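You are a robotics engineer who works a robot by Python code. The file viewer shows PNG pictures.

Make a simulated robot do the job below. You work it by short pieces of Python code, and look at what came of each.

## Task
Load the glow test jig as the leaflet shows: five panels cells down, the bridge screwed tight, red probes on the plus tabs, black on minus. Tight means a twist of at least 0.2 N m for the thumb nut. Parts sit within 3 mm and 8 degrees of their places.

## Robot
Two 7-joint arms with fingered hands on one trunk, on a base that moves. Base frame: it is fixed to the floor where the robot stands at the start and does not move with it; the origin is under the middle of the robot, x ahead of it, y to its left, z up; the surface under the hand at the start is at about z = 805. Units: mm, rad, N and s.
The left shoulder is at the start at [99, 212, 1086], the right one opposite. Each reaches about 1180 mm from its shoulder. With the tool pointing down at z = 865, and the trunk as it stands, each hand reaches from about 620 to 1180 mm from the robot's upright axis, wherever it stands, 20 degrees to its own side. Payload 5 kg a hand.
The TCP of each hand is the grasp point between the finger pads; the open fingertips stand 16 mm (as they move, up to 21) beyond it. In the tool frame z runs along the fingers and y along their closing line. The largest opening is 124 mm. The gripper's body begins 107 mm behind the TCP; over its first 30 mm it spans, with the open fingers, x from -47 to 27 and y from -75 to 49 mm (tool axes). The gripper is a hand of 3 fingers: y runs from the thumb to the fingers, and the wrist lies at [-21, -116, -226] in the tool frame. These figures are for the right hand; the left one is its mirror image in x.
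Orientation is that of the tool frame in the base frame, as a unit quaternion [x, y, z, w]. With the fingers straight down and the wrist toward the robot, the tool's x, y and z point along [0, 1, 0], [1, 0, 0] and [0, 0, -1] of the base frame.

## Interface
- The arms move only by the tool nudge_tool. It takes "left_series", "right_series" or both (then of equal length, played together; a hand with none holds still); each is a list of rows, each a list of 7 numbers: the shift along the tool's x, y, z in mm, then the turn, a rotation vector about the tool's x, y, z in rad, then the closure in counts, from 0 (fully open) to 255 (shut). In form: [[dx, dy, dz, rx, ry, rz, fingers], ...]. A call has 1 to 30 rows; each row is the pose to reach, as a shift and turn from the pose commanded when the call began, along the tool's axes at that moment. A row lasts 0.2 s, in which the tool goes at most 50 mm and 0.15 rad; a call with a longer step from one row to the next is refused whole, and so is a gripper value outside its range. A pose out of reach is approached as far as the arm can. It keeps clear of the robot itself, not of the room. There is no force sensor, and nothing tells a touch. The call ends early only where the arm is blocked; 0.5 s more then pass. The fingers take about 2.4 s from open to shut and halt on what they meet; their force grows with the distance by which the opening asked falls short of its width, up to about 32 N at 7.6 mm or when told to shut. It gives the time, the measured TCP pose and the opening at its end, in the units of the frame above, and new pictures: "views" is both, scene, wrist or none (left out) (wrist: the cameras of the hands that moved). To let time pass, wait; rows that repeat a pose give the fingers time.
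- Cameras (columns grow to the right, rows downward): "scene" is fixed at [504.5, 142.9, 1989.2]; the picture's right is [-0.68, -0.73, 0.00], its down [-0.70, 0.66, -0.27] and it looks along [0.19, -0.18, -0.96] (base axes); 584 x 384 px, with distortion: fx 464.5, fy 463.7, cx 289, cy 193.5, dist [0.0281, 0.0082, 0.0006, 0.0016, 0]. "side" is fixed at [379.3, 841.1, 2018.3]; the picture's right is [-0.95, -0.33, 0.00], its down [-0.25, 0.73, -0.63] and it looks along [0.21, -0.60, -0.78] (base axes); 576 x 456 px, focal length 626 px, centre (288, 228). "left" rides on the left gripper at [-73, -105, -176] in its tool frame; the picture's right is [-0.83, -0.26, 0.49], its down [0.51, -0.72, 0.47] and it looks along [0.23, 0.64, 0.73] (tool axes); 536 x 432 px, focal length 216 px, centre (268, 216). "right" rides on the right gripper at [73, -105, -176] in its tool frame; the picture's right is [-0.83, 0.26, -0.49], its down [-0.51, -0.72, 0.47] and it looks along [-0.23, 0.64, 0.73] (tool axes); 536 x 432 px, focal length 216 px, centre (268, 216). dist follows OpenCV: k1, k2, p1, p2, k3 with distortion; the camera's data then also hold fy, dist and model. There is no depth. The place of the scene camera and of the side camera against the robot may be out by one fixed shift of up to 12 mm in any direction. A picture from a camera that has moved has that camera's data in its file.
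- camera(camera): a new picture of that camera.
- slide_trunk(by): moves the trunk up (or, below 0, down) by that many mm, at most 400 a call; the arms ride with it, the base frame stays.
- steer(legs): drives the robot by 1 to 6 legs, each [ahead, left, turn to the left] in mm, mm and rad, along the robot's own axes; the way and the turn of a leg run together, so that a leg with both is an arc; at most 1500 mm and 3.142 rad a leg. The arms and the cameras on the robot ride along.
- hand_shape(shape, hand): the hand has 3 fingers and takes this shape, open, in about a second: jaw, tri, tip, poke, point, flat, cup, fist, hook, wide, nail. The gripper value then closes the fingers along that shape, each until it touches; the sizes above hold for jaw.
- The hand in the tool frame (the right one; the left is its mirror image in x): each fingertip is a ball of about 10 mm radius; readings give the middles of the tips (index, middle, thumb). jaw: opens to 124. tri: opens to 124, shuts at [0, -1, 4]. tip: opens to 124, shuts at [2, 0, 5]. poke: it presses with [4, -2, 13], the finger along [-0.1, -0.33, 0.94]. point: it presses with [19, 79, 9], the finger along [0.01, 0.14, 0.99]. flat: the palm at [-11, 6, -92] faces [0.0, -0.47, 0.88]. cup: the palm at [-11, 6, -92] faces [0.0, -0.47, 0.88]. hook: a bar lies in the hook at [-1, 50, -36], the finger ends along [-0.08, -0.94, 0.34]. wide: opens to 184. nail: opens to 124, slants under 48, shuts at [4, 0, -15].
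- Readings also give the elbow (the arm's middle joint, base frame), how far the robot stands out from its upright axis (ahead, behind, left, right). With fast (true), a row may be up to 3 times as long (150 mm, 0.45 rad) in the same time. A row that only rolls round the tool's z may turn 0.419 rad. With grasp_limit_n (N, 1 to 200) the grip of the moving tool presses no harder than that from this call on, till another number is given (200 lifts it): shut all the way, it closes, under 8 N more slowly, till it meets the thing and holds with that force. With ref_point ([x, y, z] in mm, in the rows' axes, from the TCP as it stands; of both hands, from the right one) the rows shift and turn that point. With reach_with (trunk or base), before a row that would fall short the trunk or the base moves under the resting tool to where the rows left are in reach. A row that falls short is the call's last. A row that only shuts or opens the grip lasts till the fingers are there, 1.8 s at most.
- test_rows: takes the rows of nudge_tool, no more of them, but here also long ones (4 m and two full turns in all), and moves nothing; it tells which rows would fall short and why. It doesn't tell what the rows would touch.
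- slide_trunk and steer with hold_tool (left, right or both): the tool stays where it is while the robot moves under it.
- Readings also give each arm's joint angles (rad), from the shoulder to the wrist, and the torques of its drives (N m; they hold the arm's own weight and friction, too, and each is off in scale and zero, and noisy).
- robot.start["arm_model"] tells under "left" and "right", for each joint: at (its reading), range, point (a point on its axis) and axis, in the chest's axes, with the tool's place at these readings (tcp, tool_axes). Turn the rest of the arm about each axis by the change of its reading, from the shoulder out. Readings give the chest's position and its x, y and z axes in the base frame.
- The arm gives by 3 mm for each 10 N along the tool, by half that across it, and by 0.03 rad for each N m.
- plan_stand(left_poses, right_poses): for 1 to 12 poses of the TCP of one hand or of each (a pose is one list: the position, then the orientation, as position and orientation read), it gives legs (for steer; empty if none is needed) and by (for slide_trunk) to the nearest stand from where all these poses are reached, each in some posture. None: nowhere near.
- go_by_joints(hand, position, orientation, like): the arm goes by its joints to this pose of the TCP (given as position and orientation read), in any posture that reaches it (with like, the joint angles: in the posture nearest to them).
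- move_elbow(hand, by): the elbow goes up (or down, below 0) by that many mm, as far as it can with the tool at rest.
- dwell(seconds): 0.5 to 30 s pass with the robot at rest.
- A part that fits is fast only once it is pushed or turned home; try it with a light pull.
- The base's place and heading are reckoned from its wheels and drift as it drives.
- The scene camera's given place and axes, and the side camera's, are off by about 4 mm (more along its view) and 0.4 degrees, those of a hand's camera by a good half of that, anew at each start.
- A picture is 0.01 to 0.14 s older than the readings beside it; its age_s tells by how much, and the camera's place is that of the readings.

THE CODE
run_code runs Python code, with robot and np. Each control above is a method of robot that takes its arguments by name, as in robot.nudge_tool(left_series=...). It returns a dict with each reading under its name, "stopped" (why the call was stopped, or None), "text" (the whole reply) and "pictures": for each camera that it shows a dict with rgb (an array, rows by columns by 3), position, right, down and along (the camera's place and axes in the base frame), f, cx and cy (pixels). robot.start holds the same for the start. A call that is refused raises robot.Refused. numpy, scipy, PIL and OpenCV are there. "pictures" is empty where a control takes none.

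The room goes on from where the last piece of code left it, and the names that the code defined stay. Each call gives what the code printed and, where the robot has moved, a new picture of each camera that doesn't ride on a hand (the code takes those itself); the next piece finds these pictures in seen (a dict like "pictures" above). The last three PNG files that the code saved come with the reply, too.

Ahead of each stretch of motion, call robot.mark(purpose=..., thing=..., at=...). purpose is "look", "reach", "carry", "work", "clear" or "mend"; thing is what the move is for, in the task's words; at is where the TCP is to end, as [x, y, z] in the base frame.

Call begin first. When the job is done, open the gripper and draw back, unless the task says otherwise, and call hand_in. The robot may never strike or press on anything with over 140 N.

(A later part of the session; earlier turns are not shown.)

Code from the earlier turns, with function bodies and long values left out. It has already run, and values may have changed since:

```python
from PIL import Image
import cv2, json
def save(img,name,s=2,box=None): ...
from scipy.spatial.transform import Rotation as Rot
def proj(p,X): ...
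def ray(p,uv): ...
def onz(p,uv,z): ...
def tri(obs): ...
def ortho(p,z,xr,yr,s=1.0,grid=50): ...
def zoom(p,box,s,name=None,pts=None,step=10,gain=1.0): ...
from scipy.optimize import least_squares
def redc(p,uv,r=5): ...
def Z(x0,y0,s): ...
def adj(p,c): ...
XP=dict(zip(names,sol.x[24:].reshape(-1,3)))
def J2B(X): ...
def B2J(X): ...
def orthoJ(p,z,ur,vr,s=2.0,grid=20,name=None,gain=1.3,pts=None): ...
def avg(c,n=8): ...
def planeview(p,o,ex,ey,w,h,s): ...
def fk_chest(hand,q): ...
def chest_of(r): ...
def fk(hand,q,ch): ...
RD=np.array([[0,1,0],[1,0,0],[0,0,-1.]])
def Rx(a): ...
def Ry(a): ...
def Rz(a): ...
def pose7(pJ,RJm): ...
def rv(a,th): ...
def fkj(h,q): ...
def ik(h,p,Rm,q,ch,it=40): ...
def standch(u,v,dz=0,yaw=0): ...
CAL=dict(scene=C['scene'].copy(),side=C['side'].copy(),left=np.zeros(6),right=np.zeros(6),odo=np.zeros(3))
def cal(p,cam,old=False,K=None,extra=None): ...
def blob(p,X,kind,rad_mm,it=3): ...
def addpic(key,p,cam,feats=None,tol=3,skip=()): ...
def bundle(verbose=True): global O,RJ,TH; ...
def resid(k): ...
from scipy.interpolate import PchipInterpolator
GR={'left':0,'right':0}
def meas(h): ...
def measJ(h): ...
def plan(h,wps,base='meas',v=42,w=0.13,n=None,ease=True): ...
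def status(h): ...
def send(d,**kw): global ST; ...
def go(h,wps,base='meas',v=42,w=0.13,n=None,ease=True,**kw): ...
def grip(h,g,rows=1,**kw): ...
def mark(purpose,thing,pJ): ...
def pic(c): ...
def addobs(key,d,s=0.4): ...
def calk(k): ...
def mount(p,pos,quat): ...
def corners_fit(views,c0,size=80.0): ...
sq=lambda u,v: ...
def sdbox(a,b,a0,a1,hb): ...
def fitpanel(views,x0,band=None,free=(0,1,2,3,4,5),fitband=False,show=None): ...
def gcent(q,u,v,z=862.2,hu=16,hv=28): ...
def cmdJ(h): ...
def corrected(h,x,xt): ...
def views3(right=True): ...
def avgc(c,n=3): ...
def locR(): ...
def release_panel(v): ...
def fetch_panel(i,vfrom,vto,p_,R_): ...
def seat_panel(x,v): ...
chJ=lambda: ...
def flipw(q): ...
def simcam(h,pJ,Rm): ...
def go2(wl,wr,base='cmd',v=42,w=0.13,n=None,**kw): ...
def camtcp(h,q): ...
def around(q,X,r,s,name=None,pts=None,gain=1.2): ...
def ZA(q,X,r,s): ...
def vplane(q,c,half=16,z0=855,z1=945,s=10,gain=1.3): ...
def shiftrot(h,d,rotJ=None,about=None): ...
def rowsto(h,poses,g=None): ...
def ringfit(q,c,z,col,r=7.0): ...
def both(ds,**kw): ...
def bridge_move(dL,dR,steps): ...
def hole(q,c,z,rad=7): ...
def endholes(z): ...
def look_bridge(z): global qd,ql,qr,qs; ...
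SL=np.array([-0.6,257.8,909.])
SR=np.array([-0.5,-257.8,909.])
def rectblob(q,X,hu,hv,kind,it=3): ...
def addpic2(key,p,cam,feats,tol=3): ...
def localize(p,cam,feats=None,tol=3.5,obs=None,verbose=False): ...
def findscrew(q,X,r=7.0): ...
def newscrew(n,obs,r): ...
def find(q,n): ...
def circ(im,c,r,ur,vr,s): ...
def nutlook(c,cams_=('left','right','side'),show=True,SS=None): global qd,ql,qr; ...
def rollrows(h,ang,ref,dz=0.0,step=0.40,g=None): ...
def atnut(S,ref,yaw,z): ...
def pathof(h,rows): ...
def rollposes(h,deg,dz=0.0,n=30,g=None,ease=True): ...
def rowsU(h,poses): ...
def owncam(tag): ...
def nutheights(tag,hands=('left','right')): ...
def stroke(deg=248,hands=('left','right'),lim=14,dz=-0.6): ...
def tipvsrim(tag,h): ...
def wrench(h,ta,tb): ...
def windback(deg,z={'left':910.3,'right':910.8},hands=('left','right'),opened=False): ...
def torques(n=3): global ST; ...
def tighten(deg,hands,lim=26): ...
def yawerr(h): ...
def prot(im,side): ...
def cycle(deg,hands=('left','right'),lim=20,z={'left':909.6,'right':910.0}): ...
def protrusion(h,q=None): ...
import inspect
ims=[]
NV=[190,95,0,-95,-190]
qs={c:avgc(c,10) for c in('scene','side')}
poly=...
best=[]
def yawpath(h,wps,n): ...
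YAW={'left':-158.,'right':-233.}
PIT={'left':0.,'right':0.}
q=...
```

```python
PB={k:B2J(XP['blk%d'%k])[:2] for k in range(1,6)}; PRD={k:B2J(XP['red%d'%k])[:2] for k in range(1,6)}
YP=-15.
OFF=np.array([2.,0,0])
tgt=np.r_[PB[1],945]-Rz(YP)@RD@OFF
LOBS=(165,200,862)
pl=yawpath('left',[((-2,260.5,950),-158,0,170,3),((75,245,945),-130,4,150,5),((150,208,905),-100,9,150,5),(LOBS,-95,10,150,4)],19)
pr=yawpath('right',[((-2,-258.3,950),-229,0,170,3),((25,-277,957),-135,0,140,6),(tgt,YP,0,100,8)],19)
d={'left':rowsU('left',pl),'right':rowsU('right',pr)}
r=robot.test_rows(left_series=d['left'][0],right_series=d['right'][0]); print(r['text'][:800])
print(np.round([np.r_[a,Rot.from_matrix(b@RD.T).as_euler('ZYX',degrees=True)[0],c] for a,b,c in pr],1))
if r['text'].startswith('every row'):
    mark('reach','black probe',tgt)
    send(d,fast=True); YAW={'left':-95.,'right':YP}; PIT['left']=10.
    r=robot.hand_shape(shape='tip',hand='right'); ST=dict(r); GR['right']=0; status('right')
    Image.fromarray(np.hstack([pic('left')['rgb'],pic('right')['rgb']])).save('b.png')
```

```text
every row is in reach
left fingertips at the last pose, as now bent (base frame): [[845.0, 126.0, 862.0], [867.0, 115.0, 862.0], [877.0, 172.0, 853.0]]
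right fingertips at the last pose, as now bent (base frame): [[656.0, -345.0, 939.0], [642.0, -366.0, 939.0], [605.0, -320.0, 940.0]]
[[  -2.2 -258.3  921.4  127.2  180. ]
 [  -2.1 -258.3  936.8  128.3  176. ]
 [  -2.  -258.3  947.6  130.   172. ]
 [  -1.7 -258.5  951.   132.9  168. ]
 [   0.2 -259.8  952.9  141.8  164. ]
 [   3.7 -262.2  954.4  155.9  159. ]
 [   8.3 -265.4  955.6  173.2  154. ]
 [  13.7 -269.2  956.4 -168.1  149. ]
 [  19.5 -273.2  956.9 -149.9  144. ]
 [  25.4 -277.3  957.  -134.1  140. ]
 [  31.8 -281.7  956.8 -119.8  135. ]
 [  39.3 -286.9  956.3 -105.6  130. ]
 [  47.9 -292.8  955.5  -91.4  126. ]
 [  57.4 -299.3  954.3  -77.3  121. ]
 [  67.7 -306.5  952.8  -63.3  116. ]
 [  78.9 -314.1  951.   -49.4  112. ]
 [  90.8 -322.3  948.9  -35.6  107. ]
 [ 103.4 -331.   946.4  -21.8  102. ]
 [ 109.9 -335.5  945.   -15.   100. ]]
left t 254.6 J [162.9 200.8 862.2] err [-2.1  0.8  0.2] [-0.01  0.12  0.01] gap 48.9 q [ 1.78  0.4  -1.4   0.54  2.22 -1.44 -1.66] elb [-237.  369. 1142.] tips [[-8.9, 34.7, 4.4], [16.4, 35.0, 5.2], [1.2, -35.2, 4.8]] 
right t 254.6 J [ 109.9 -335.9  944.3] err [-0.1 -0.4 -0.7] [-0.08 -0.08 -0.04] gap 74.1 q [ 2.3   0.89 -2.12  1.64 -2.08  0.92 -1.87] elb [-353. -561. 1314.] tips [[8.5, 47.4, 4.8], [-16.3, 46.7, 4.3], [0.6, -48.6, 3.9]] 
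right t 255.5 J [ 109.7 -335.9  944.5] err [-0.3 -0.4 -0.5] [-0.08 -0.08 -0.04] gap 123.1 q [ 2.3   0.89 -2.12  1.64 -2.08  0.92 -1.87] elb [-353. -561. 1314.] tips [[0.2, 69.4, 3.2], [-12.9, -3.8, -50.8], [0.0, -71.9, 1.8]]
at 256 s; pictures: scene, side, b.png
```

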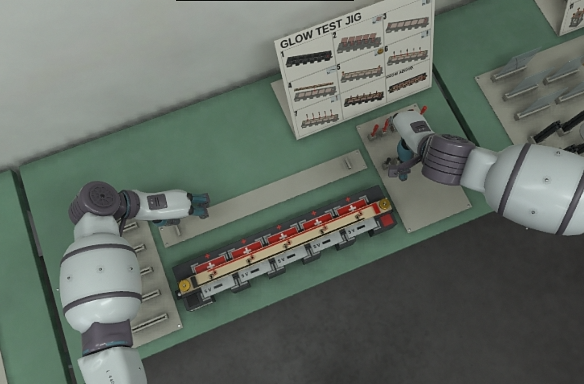

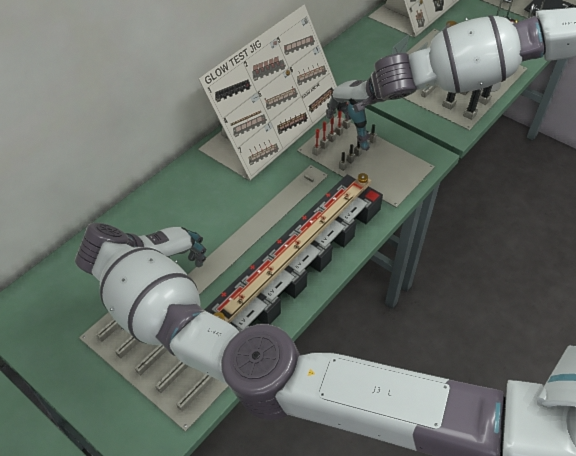

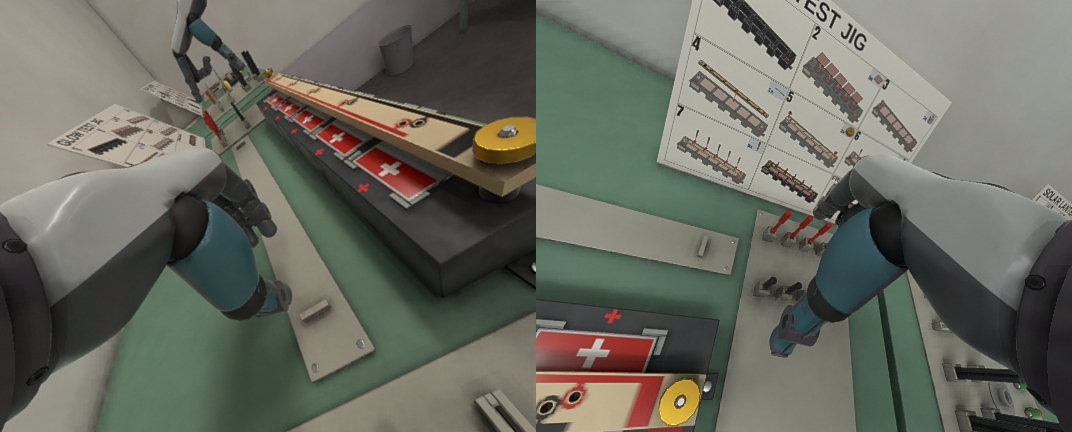

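```python
ql=cal(avgc('left',8),'left'); qr=cal(avgc('right',8),'right')
a=np.array(zoom(ql,(440,90,536,200),7)); b=np.array(zoom(qr,(100,350,196,432),7))
Image.fromarray(a).save('a.png')
zoom(qr,(205,195,305,310),8,'b.png',proj(qr,J2B(np.array([np.r_[PB[k],860.6] for k in PB]+[np.r_[PRD[k],891.2] for k in PRD]))))
zoom(ql,(170,40,300,150),8,'c.png')
```

```text
at 256 s; pictures: a.png, b.png, c.png
```

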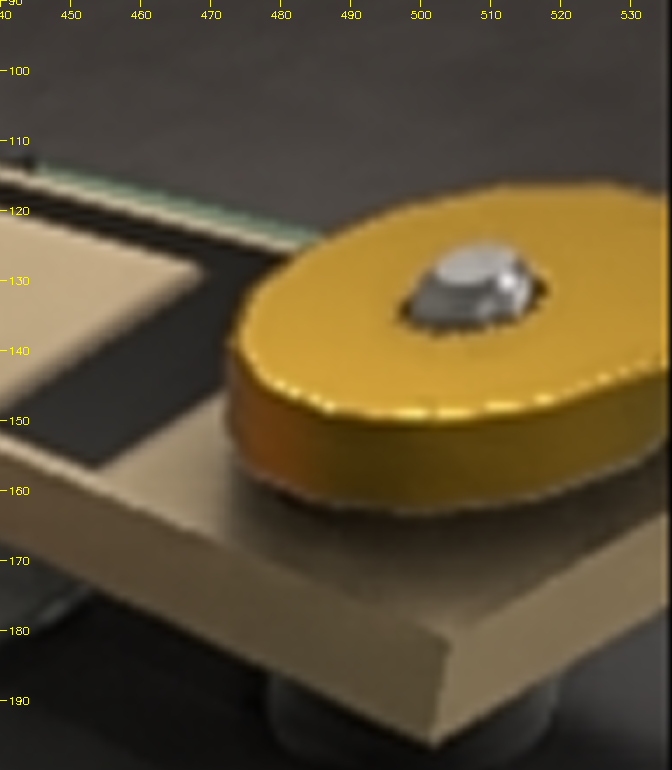

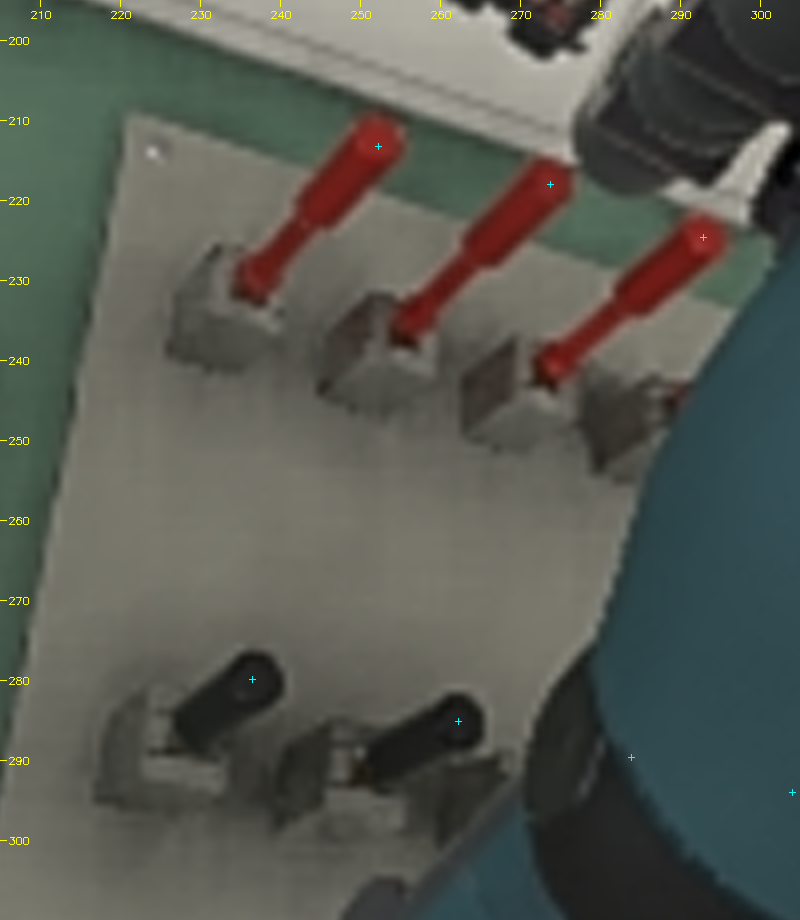

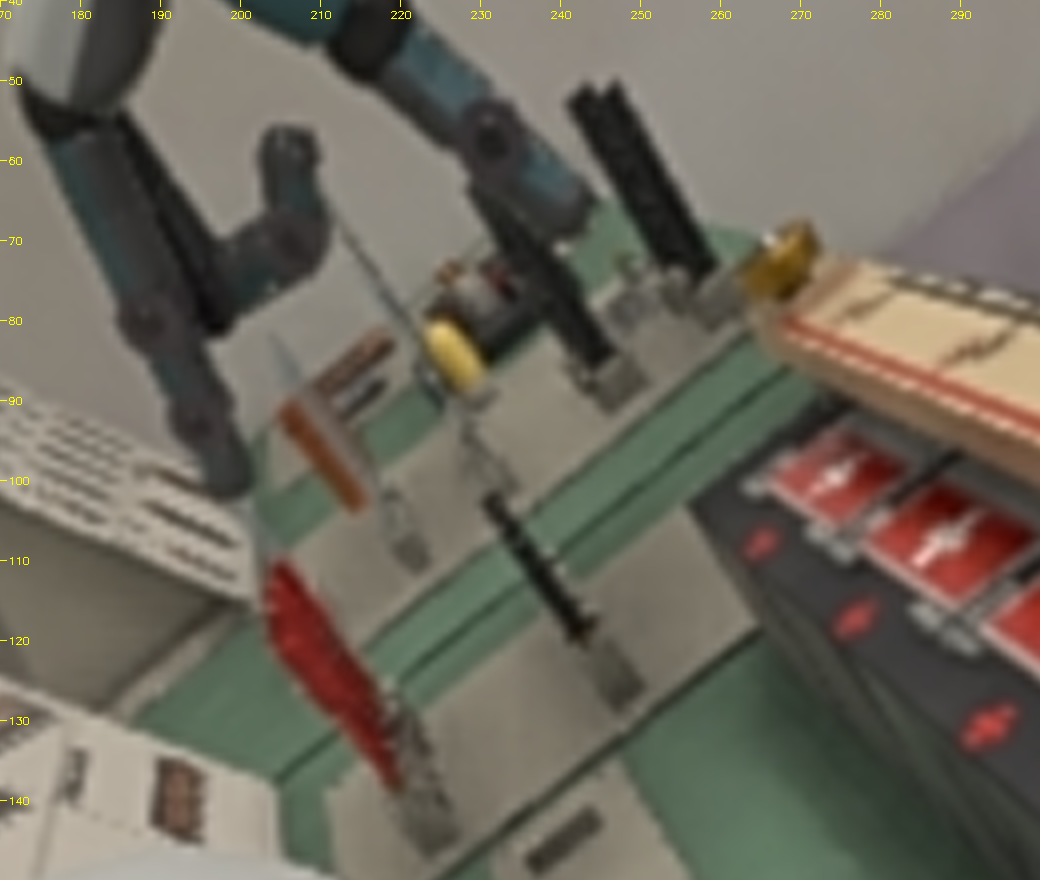

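```python
RP=Rz(YP)@RD
pg=np.r_[PB[1],856]-RP@np.array([1.,0,0])
mark('reach','black probe',pg)
go('right',[(pg+[0,0,26],RP,190)],base='cmd',n=9)
qr=cal(avgc('right',6),'right'); print(camtcp('right',qr)[0])
X=J2B(np.array([np.r_[PB[k],z] for k in PB for z in(860.6,826)]))
a=np.array(around(qr,J2B(np.r_[PB[1],860]),50,8,None,X))
Image.fromarray(a).save('a.png')
ql=cal(avgc('left',6),'left'); around(ql,J2B(np.r_[PB[1],870]),30,12,'b.png',X[:2])
ims=[vplane(ql,SR,22,875,915,12)[0],vplane(qr,SR,22,875,915,12)[0]]; Image.fromarray(np.hstack(ims)).save('c.png')
```

```text
right t 257.8 J [ 110.1 -335.7  880. ] err [-0.1 -1.2 -2. ] [-0.08 -0.08 -0.04] gap 34.8 q [ 2.2   0.87 -2.12  1.61 -2.17  0.87 -1.8 ] elb [-342. -558. 1285.] tips [[0.8, 25.8, 4.6], [-13.4, -5.0, -56.6], [0.4, -26.5, 4.0]] 
[ 110.3  -335.59  881.44]
at 258 s; pictures: scene, side, a.png, b.png, c.png
```

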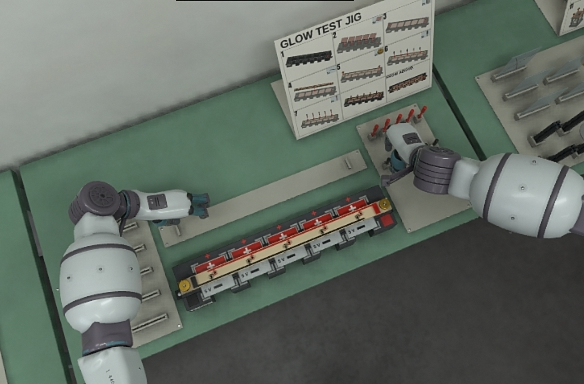

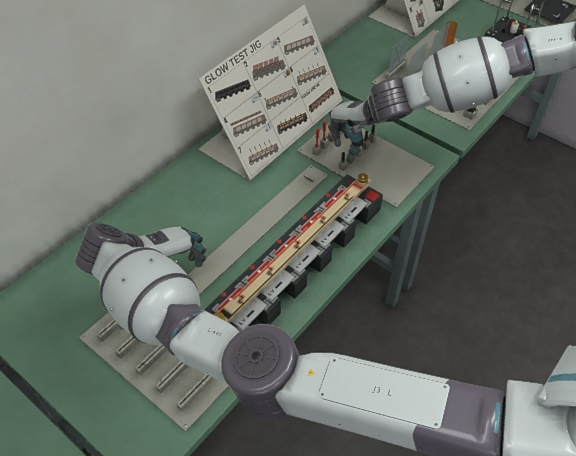

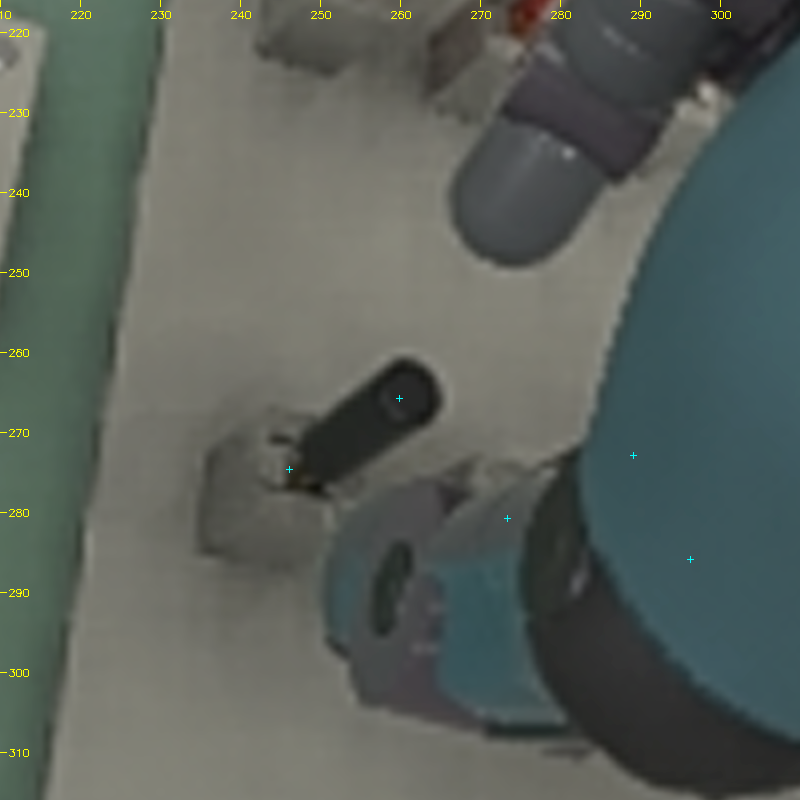

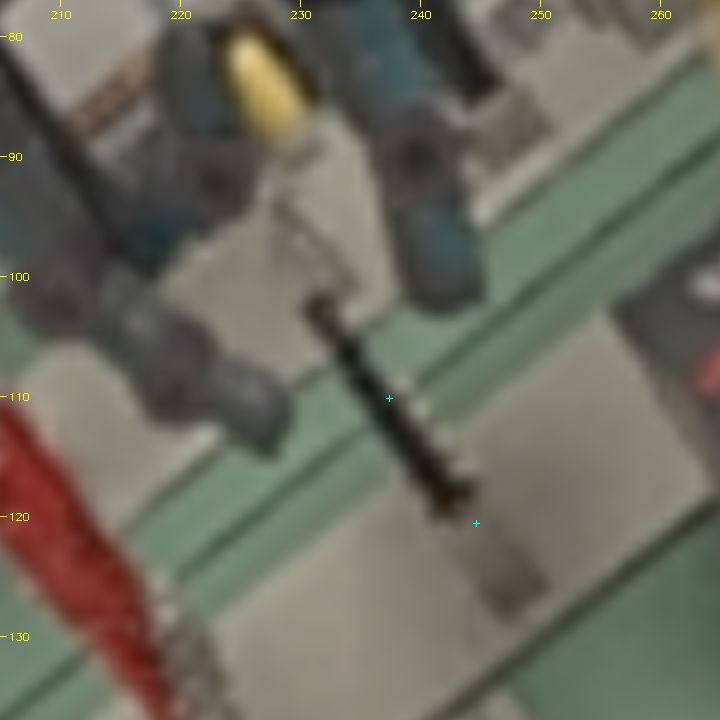

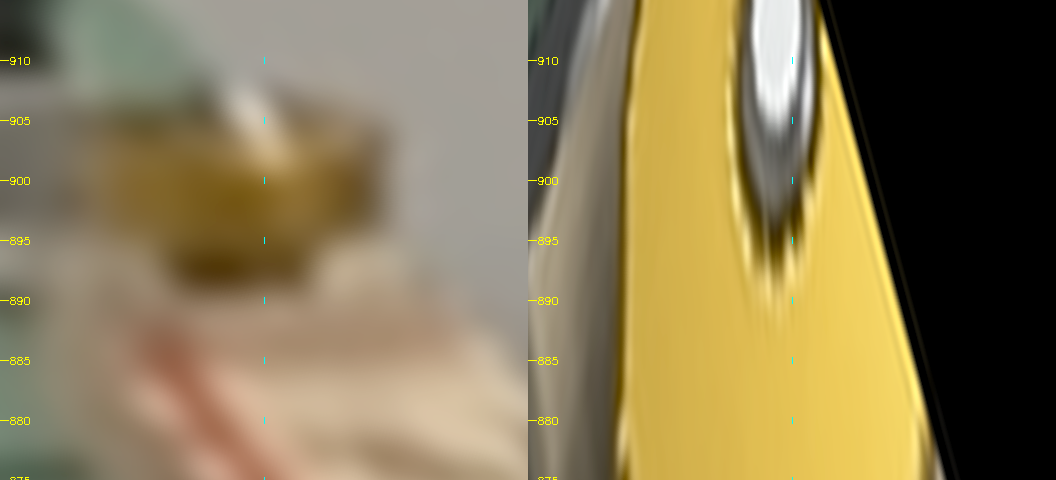

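```python
def silfit(q,top0,col,L=26,r=4.0,show=None):
    """fit an upright-ish cylinder's top (u,v) and lean at fixed top height to the picture's outline"""
    c=proj(q,J2B(np.array(top0)-[0,0,L/2])); R_=int(24); x0,y0=int(c[0])-R_,int(c[1])-R_
    im=q['rgb'][y0:y0+2*R_,x0:x0+2*R_].astype(float); y=im[...,1]
    th=np.linspace(0,2*np.pi,40,endpoint=False); S=6
    def render(x):
        t=np.r_[x[:2],top0[2]]; b=t+np.array([x[2],x[3],-L]); ring=np.c_[np.cos(th),np.sin(th),0*th]*x[4]
        uv=(proj(q,J2B(np.vstack([t+ring,b+ring])))-[x0,y0]+0.5)*S-0.5
        m=np.zeros((2*R_*S,2*R_*S),np.uint8); cv2.fillConvexPoly(m,cv2.convexHull((uv*16).round().astype(np.int32)),255,cv2.LINE_AA,4)
        return cv2.GaussianBlur(cv2.resize(m.astype(np.float32)/255,(2*R_,2*R_),interpolation=cv2.INTER_AREA),(0,0),0.6)
    x=np.r_[top0[:2],0,0,r]
    for it in range(2):
        m0=render(x); band=cv2.dilate((m0>0.5).astype(np.uint8),np.ones((7,7),np.uint8))>0
        Y,X=np.mgrid[:2*R_,:2*R_]; a=proj(q,J2B(np.r_[x[:2],top0[2]]))-[x0,y0]; b=proj(q,J2B(np.r_[x[:2]+x[2:4],top0[2]-L]))-[x0,y0]
        s=((X-a[0])*(b-a)[0]+(Y-a[1])*(b-a)[1])/((b-a)@(b-a)); band&=s<0.8
        bg=np.median(y[band&(m0<0.05)]); fg=np.median(y[band&(m0>0.95)])
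        obs=np.clip((bg-y)/(bg-fg),0,1)
        f=lambda x: np.r_[(render(x)-obs)[band],x[2:4]*0.1]
        def jac(x):
            return np.stack([(f(x+d)-f(x-d))/0.4 for d in np.eye(5)*0.2],1)
        x=least_squares(f,x,jac=jac,loss='soft_l1',f_scale=0.15,max_nfev=15).x
    return x,float(np.sqrt(np.mean(f(x)**2)))
x,e=silfit(qr,np.r_[PB[1],860.6],'b'); tp,tR=camtcp('right',qr)
print(np.round(x,2),e,'in tool',np.round(tR.T@(np.r_[x[:2],860.6]-tp),2))
for i in range(2):
    q=cal(avgc('right',4),'right'); x,e=silfit(q,np.r_[PB[1],860.6],'b'); tp,tR=camtcp('right',q); print(np.round(x,2),e,np.round(tp,2),'in tool',np.round(tR.T@(np.r_[x[:2],860.6]-tp),2))
q2=localize(avgc('right',4),'right',verbose=True); print(camtcp('right',q2)[0]); print(CAL['right'])
```

```text
[ 111.55 -335.23   -0.36   -0.83    4.61] 0.11465184899759556 in tool [ 0.71  1.06 20.84]
[ 111.55 -335.24   -0.31   -0.84    4.61] 0.11384728461806795 [ 110.3  -335.59  881.44] in tool [ 0.7   1.06 20.84]
[ 111.54 -335.22   -0.46   -0.78    4.63] 0.11681490996669716 [ 110.3  -335.59  881.44] in tool [ 0.72  1.04 20.84]
loc [-0.6  0.1 -0.6 -0.4 -1.7  0.2] {'plus5': [0.0, -0.0]}
[ 109.81 -334.57  881.33]
[-1.54  0.49 -2.25 -0.   -0.   -0.  ]
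at 258 s; pictures: none, as the robot has not moved
```

```python
p,Rm=cmdJ('right'); pg=p+Rm@np.array([0.2,1.1,25.5])
go('right',[(pg,None,205)],base='cmd',n=4)
grip('right',255,rows=4,grasp_limit_n=14)
qr=cal(avgc('right',6),'right'); print(camtcp('right',qr)[0])
around(qr,J2B(np.r_[PB[1],850]),40,10,'a.png',J2B(np.array([np.r_[x[:2],z] for z in(860.6,826,805)])))
ql=cal(avgc('left',6),'left'); around(ql,J2B(np.r_[PB[1],860]),30,12,'b.png')
```

```text
right t 259.1 J [ 112.1 -335.5  856.5] err [ 0.8 -0.9  0. ] [-0.08 -0.08 -0.04] gap 23.7 q [ 2.16  0.85 -2.14  1.58 -2.2   0.83 -1.76] elb [-335. -549. 1274.] tips [[2.6, 17.1, 4.3], [-12.9, -4.4, -57.1], [-0.3, -16.0, 2.1]] 
right t 261.5 J [ 112.  -335.6  856.7] err [ 0.7 -1.   0.2] [-0.08 -0.08 -0.04] gap 4.5 q [ 2.16  0.85 -2.14  1.58 -2.2   0.83 -1.76] elb [-334. -548. 1276.] tips [[4.5, 11.8, 4.3], [-12.8, -4.1, -69.3], [-0.1, -12.0, 2.9]] 
[ 111.93 -334.79  854.39]
at 262 s; pictures: scene, side, a.png, b.png
```

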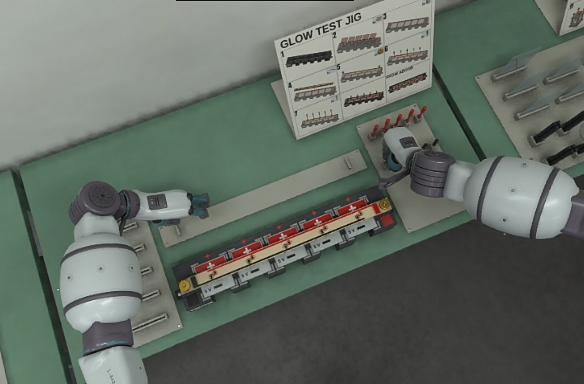

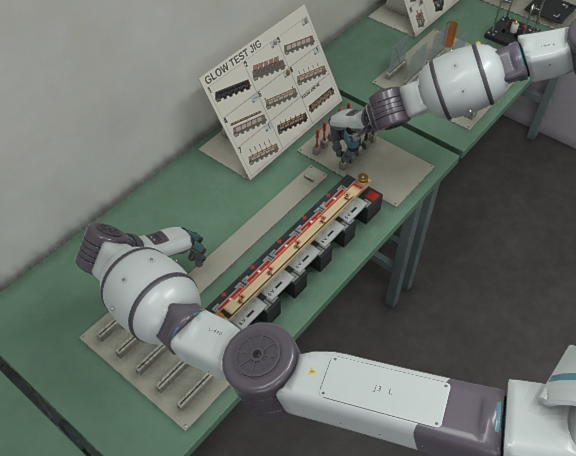

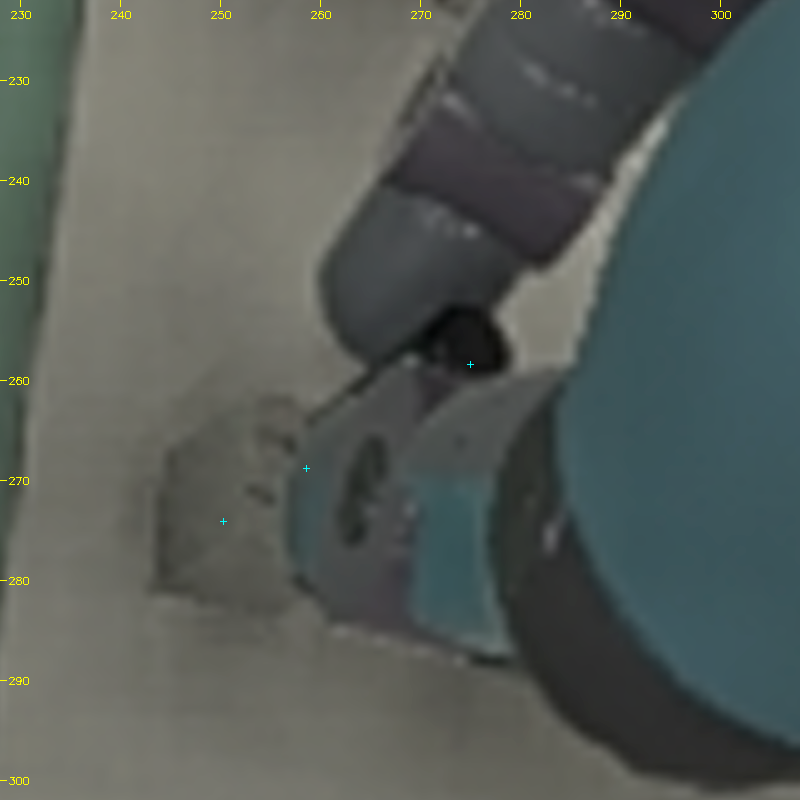

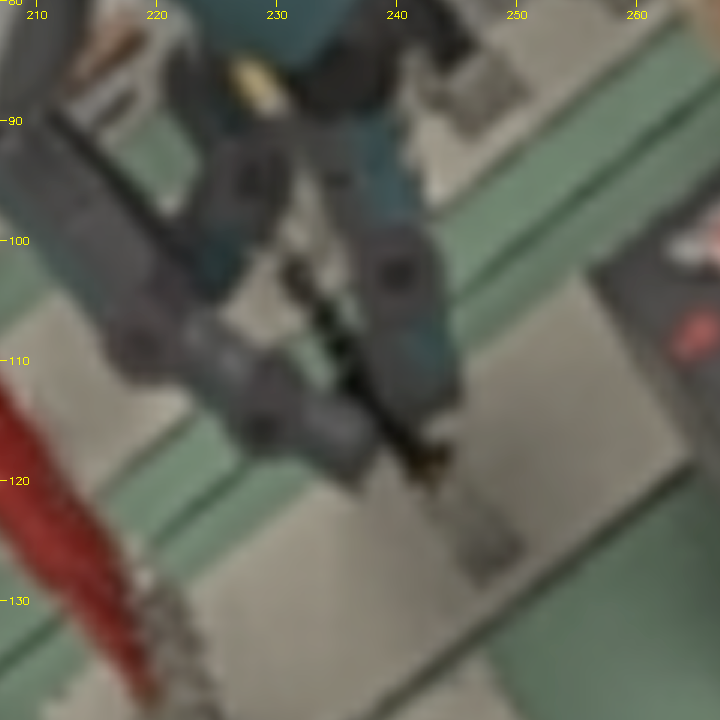

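```python
p,Rm=cmdJ('right')
mark('carry','black probe',np.r_[-3.3,195,925])
go('right',[(p+[0,0,16],None,None)],base='cmd',n=4)
qr=cal(avgc('right',6),'right'); tp,tR=camtcp('right',qr); print(tp)
def inhand(q,pts): 
    tp,tR=camtcp('right',q); return J2B(tp+np.array(pts,float)@tR.T)
around(qr,inhand(qr,[0,0,20]),30,14,'a.png',inhand(qr,[[0.5,0,z] for z in(-5,25,50)]))
ql=cal(avgc('left',6),'left'); around(ql,J2B(np.r_[PB[1],860]),30,12,'b.png')
qs_=avgc('side',6); around(qs_,J2B(np.r_[PB[1],860]),30,12,'c.png')
```

```text
right t 262.8 J [ 111.5 -334.5  871.3] err [ 0.2  0.1 -1.2] [-0.08 -0.08 -0.04] gap 4.5 q [ 2.18  0.86 -2.13  1.59 -2.18  0.85 -1.78] elb [-340. -550. 1282.] tips [[4.5, 11.8, 4.3], [-13.2, -2.2, -70.9], [0.9, -11.5, 2.8]] 
[ 109.94 -334.11  872.12]
at 263 s; pictures: scene, side, a.png, b.png, c.png
```

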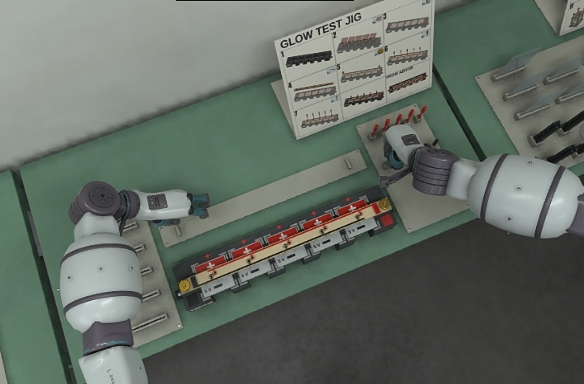

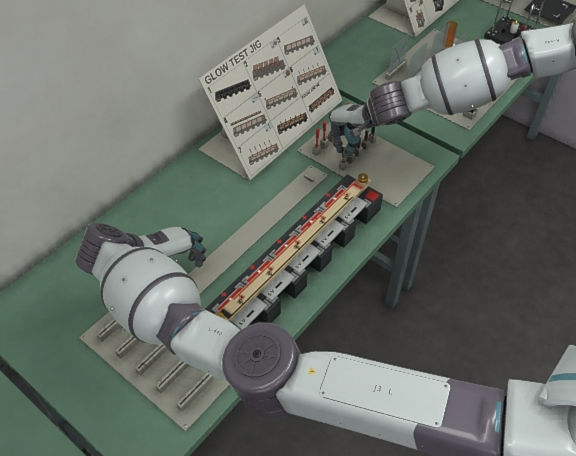

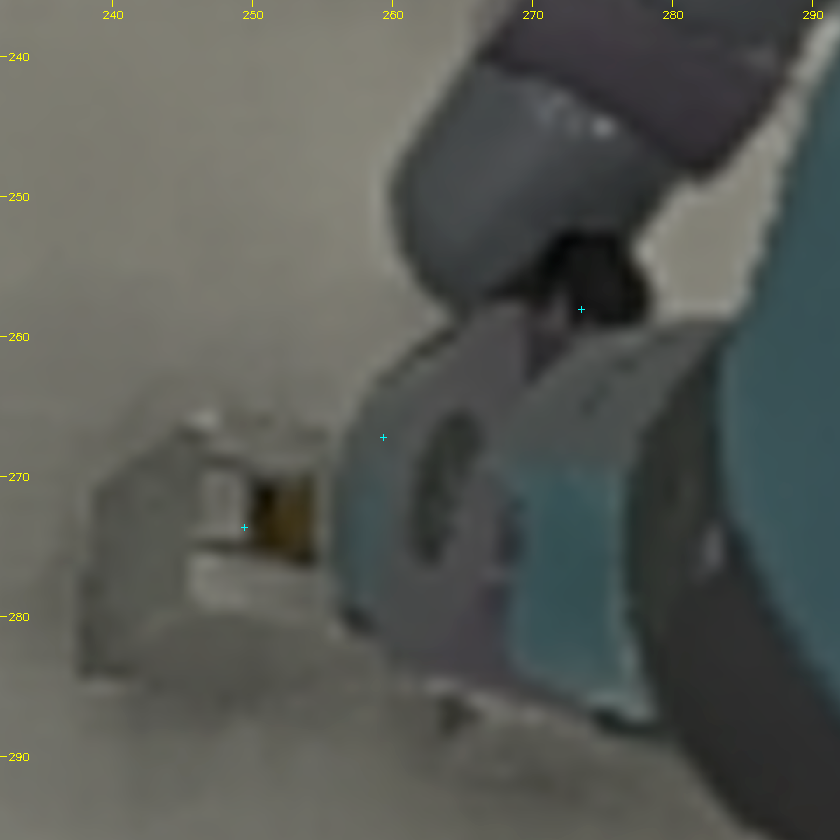

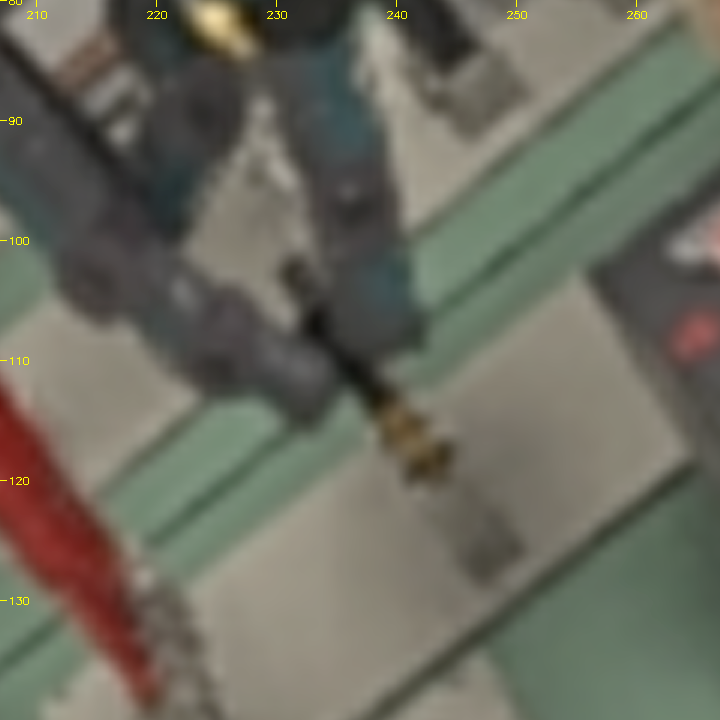

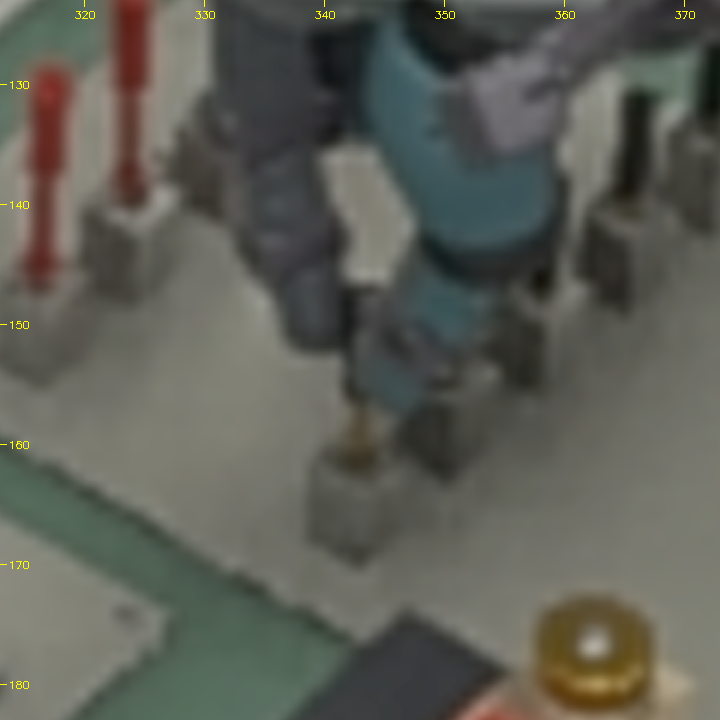

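```python
YI=25.
HB=[np.array([-3.3,v+5.0]) for v in NV]; HR=[np.array([1.3,v-5.9]) for v in NV]
p,Rm=cmdJ('right')
end=np.r_[HB[0],953]-Rz(YI)@RD@np.array([0.5,0,0])
ps_=yawpath('right',[(np.r_[p[:2],896],YP,0,255,1.6),((88,-262,945),-9,0,255,2.6),((28,0,968),12,0,255,7),(end+[2,-25,6],YI-1,0,255,4.4),(end,YI,0,255,1.3)],18)
d={'right':rowsU('right',ps_)}
r=robot.test_rows(right_series=d['right'][0]); print(r['text'][:300]); print(np.round([a[0] for a in ps_],1), np.round(np.linalg.norm(np.diff([a[0] for a in ps_],axis=0),axis=1)))
if r['text'].startswith('every row'):
    send(d); YAW['right']=YI
    qr=cal(avgc('right',6),'right'); tp,tR=camtcp('right',qr); print(tp)
    around(qr,inhand(qr,[0,0,45]),30,14,'a.png',inhand(qr,[[0.5,0,z] for z in(-5,25,50)]))
    ql=cal(avgc('left',6),'left'); around(ql,J2B(np.r_[HB[0],915]),55,8,'b.png',J2B(np.array([np.r_[HB[0],891.7],np.r_[HR[0],891.7]])))
    qs_=avgc('side',6); around(qs_,J2B(np.r_[HB[0],910]),30,12,'c.png')
```

```text
every row is in reach
right fingertips at the last pose, as now bent (base frame): [[717.0, 204.0, 948.0], [705.0, 186.0, 1024.0], [694.0, 199.0, 950.0]]
[[ 111.3 -334.6  882. ]
 [ 111.3 -334.5  897.2]
 [ 105.2 -316.5  918.1]
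 [  93.9 -281.6  938.5]
 [  84.3 -248.6  947.6]
 [  75.5 -215.2  953. ]
 [  66.7 -179.5  957.7]
 [  58.  -142.1  961.5]
 [  49.4 -103.7  964.5]
 [  41.1  -64.9  966.6]
 [  33.2  -26.4  967.8]
 [  25.8   11.5  967.9]
 [  17.9   52.7  967. ]
 [  10.2   94.9  965. ]
 [   3.6  133.9  962.5]
 [  -0.6  165.1  959.5]
 [  -2.6  186.5  955.6]
 [  -3.1  194.5  953. ]] [15. 28. 42. 36. 35. 37. 39. 39. 40. 39. 39. 42. 43. 40. 32. 22.  8.]
right t 266.8 J [ -3.6 194.9 954.3] err [-0.5  0.4  1.3] [ 0.19  0.17 -0.19] gap 4.4 q [ 2.22  0.22 -1.95  1.67 -2.08  0.93 -1.85] elb [-205. -278. 1323.] tips [[4.5, 11.8, 4.3], [-13.2, -2.2, -70.9], [0.9, -11.5, 2.8]] 
[ -3.9  195.69 953.27]
at 267 s; pictures: scene, side, a.png, b.png, c.png
```

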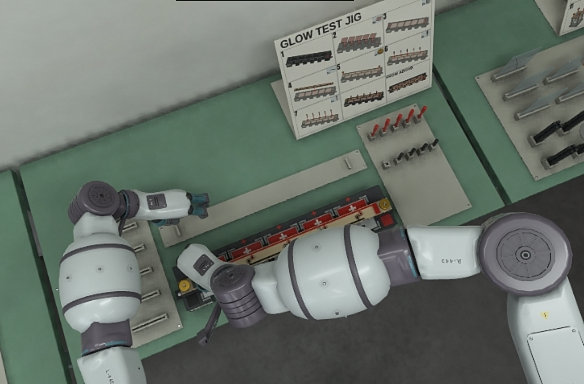

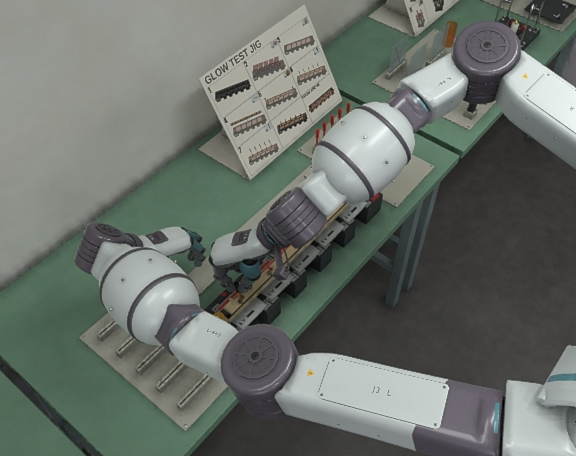

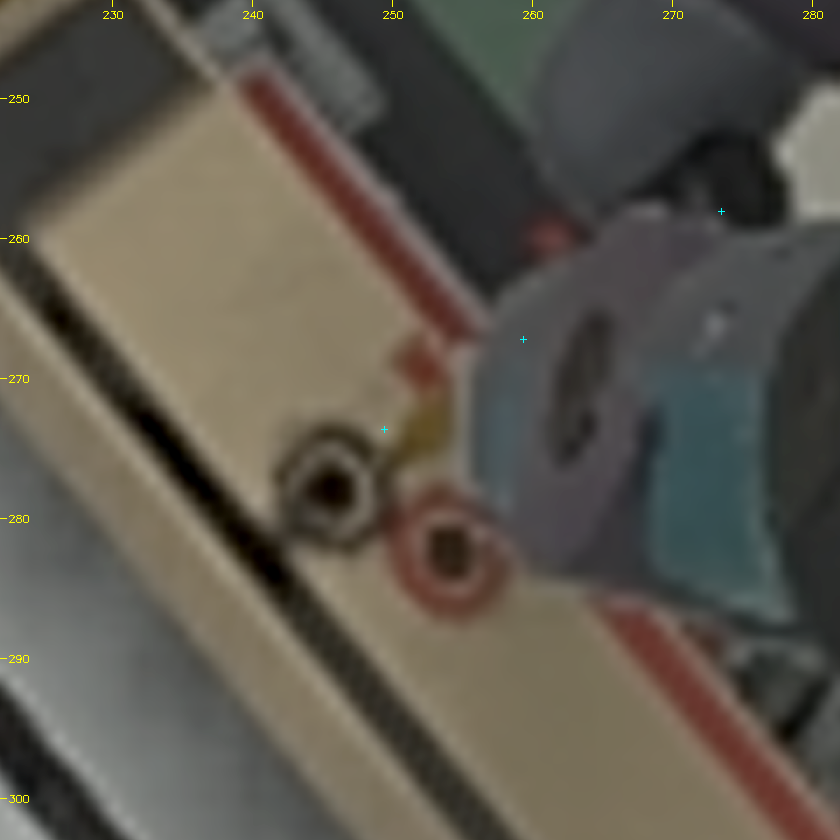

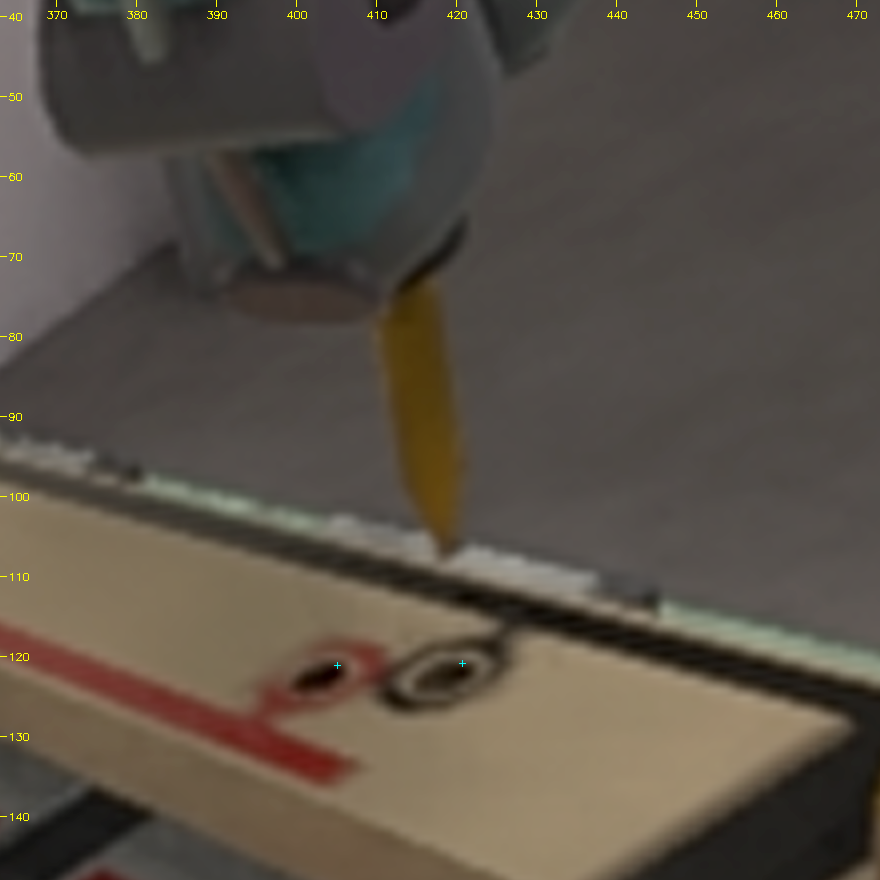

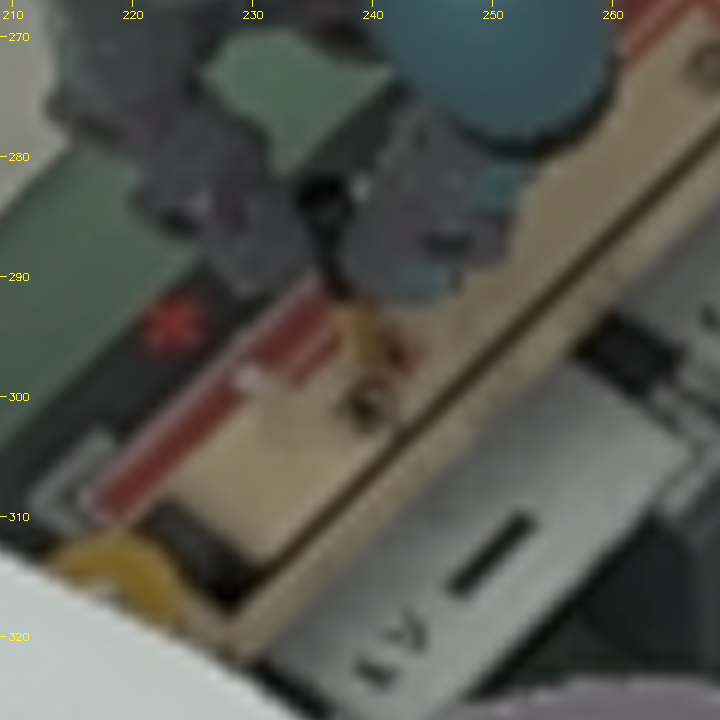

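```python
ZB=891.7
def bridge_tex(U,V):
    """ideal brightness (green) and redness of the bridge top"""
    g=np.ones_like(U)
    for hs,val in((HB,0.12),(HR,0.35)):
        for h_ in hs:
            d=np.hypot(U-h_[0],V-h_[1]); g=np.where((d>3.5)&(d<5.2),val,g); g=np.where(d<2.3,0.08,g)
    return g
def holeshift(q,k,rng=4,use='both',mask=None):
    """pixel shift that lays the drawn pair of rings on the seen one"""
    cen=(HB[k]+HR[k])/2; pts=np.array([[a,b,ZB] for a in(cen[0]-9,cen[0]+9) for b in(cen[1]-13,cen[1]+13)]); uv=proj(q,J2B(pts))
    x0,y0=np.floor(uv.min(0)-1).astype(int); x1,y1=np.ceil(uv.max(0)+1).astype(int); S=5
    Y,X=np.mgrid[y0*S:y1*S,x0*S:x1*S]; px=(X+0.5)/S-0.5; py=(Y+0.5)/S-0.5
    D=q['along']+((px-q['cx'])/q['f'])[...,None]*q['right']+((py-q['cy'])/q['f'])[...,None]*q['down']
    P=B2J((q['position']+D*((ZB-q['position'][2])/D[...,2])[...,None]).reshape(-1,3)).reshape(*X.shape,3)
    T=cv2.GaussianBlur(bridge_tex(P[...,0],P[...,1]).astype(np.float32),(0,0),0.65*S)[S//2::S,S//2::S]; P=P[S//2::S,S//2::S]
    db=np.hypot(P[...,0]-HB[k][0],P[...,1]-HB[k][1]); dr=np.hypot(P[...,0]-HR[k][0],P[...,1]-HR[k][1])
    m={'both':(db<6.3)|(dr<6.3),'b':db<6.3,'r':dr<6.3}[use]
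    Y,X=np.mgrid[y0:y1,x0:x1].astype(np.float32); G=q['rgb'][...,1].astype(np.float32)
    if mask is not None: m&=~mask(X,Y)
    def cost(a,b):
        y=cv2.remap(G,X+np.float32(a),Y+np.float32(b),cv2.INTER_CUBIC)[m]; return 1-np.corrcoef(y,T[m])[0,1]
    c=min((cost(a,b),a,b) for a in np.arange(-rng,rng+.1,0.5) for b in np.arange(-rng,rng+.1,0.5))
    c=min((cost(c[1]+a,c[2]+b),c[1]+a,c[2]+b) for a in np.arange(-.5,.51,0.05) for b in np.arange(-.5,.51,0.05))
    return np.array(c[1:]),c[0]
def shifted(q,s): return dict(q,cx=q['cx']+s[0],cy=q['cy']+s[1])
sl,cl=holeshift(ql,0); sr,cr=holeshift(qr,0); print(sl,cl,sr,cr)
for k in range(1,5): print(k,holeshift(ql,k),holeshift(qr,k) if k<2 else '')
ql2=shifted(ql,sl); qr2=shifted(qr,sr)
T,res=tri([(ql2,(418.8,107.8)),(qr2,(249.3,276.4))]); T=B2J(T); print(T,res,T[:2]-HB[0])
ims=[vplane(q,HB[0],14,885,935,14)[0] for q in(ql2,qr2,qs_)]; Image.fromarray(np.hstack(ims)).save('a.png')
print([np.round(vplane(q,HB[0],14,885,935,14)[1],2) for q in(ql2,qr2,qs_)])
```

```text
[-2.25  1.45] 0.27118053573381007 [-0.6   1.35] 0.2613941149866208
1 (array([-1.25,  1.15]), np.float64(0.21180991226407053)) (array([-0.6 ,  1.45]), np.float64(0.36316483545664313))
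2 (array([-0.65,  0.8 ]), np.float64(0.12359876020917837)) 
3 (array([-0.5,  0.7]), np.float64(0.10705864262231346)) 
4 (array([-0.5 ,  0.55]), np.float64(0.24550940284677947)) 
[ -4.92 194.77 903.16] [array([-0., -0.]), array([-0., -0.])] [-1.62 -0.23]
[array([-0.79,  0.61,  0.  ]), array([-0.18, -0.98,  0.  ]), array([-0.68, -0.74,  0.  ])]
at 267 s; pictures: a.png
```

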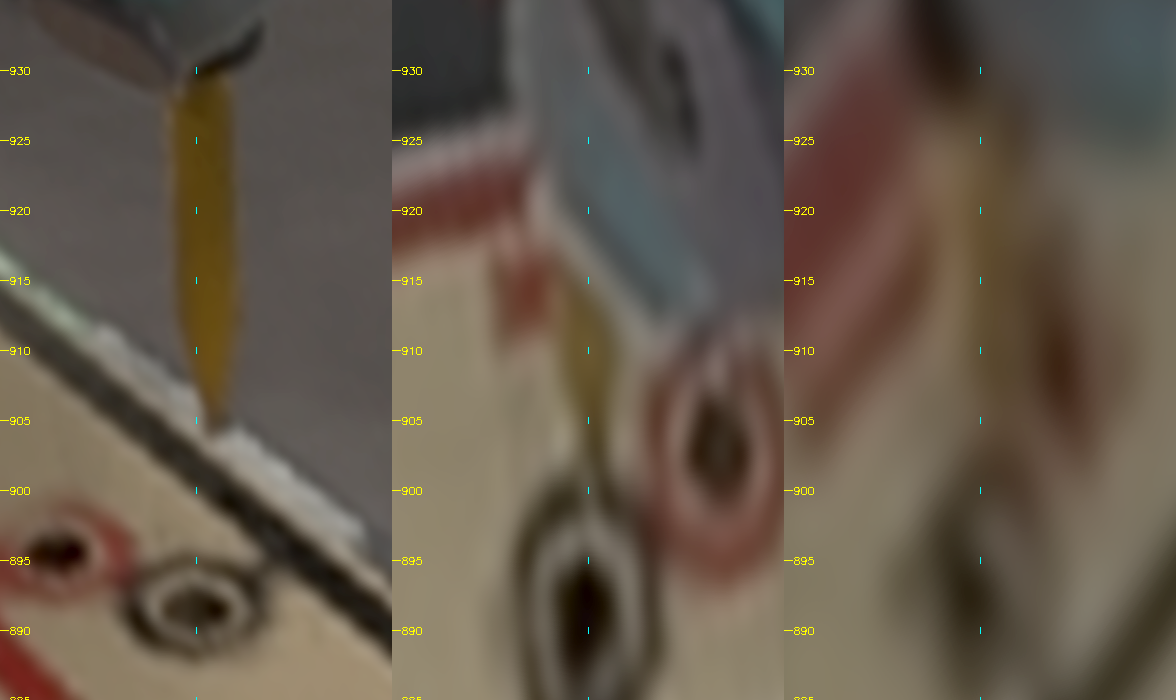

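```python
def upright(L):
    d=np.r_[L,-1.]; d/=np.linalg.norm(d); ax=np.cross(d,[0,0,-1.]); s=np.linalg.norm(ax)
    return Rot.from_rotvec(ax/s*np.arcsin(s)).as_matrix() if s>1e-9 else np.eye(3)
def look(k,H,side=False,z1=935):
    global ql2,qr2
    ql=cal(avgc('left',6),'left'); qr=cal(avgc('right',6),'right')
    sl,cl=holeshift(ql,k); sr,cr=holeshift(qr,k); print('shift',sl,round(cl,2),sr,round(cr,2),'tcp',np.round(camtcp('right',qr)[0],1))
    ql2=shifted(ql,sl); qr2=shifted(qr,sr)
    V=[vplane(q,H,14,885,z1,14) for q in(ql2,qr2)]
    Image.fromarray(np.hstack([v[0] for v in V])).save('a.png'); print([np.round(v[1][:2],2) for v in V])
    around(qr2,inhand(qr,[0,0,35]),26,14,'b.png')
T=np.array([-5.1,194.75,903.2]); L=np.array([-0.092,-0.052])
p1,R1=shiftrot('right',np.r_[HB[0],895.0]-T,upright(L),about=T)
print(np.round(Rot.from_matrix(R1@RD.T).as_euler('ZYX',degrees=True),2),p1)
go('right',[(p1,R1,None)],base='cmd',n=4)
look(0,HB[0])
```

```text
[24.98 -6.01  0.47] [ -5.85 192.22 944.7 ]
right t 267.9 J [ -6.8 191.2 944. ] err [-1.  -1.  -0.7] [ 0.14  0.13 -0.17] gap 4.4 q [ 2.19  0.25 -1.96  1.74 -2.27  0.92 -1.7 ] elb [-206. -292. 1313.] tips [[4.5, 11.8, 4.3], [-13.2, -2.2, -70.9], [0.9, -11.5, 2.8]] 
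shift [-2.55  1.65] 0.27 [ 0.25 -0.4 ] 0.39 tcp [ -6.7 192.5 945.6]
[array([-0.79,  0.61]), array([-0.08, -1.  ])]
at 268 s; pictures: scene, side, a.png, b.png
```

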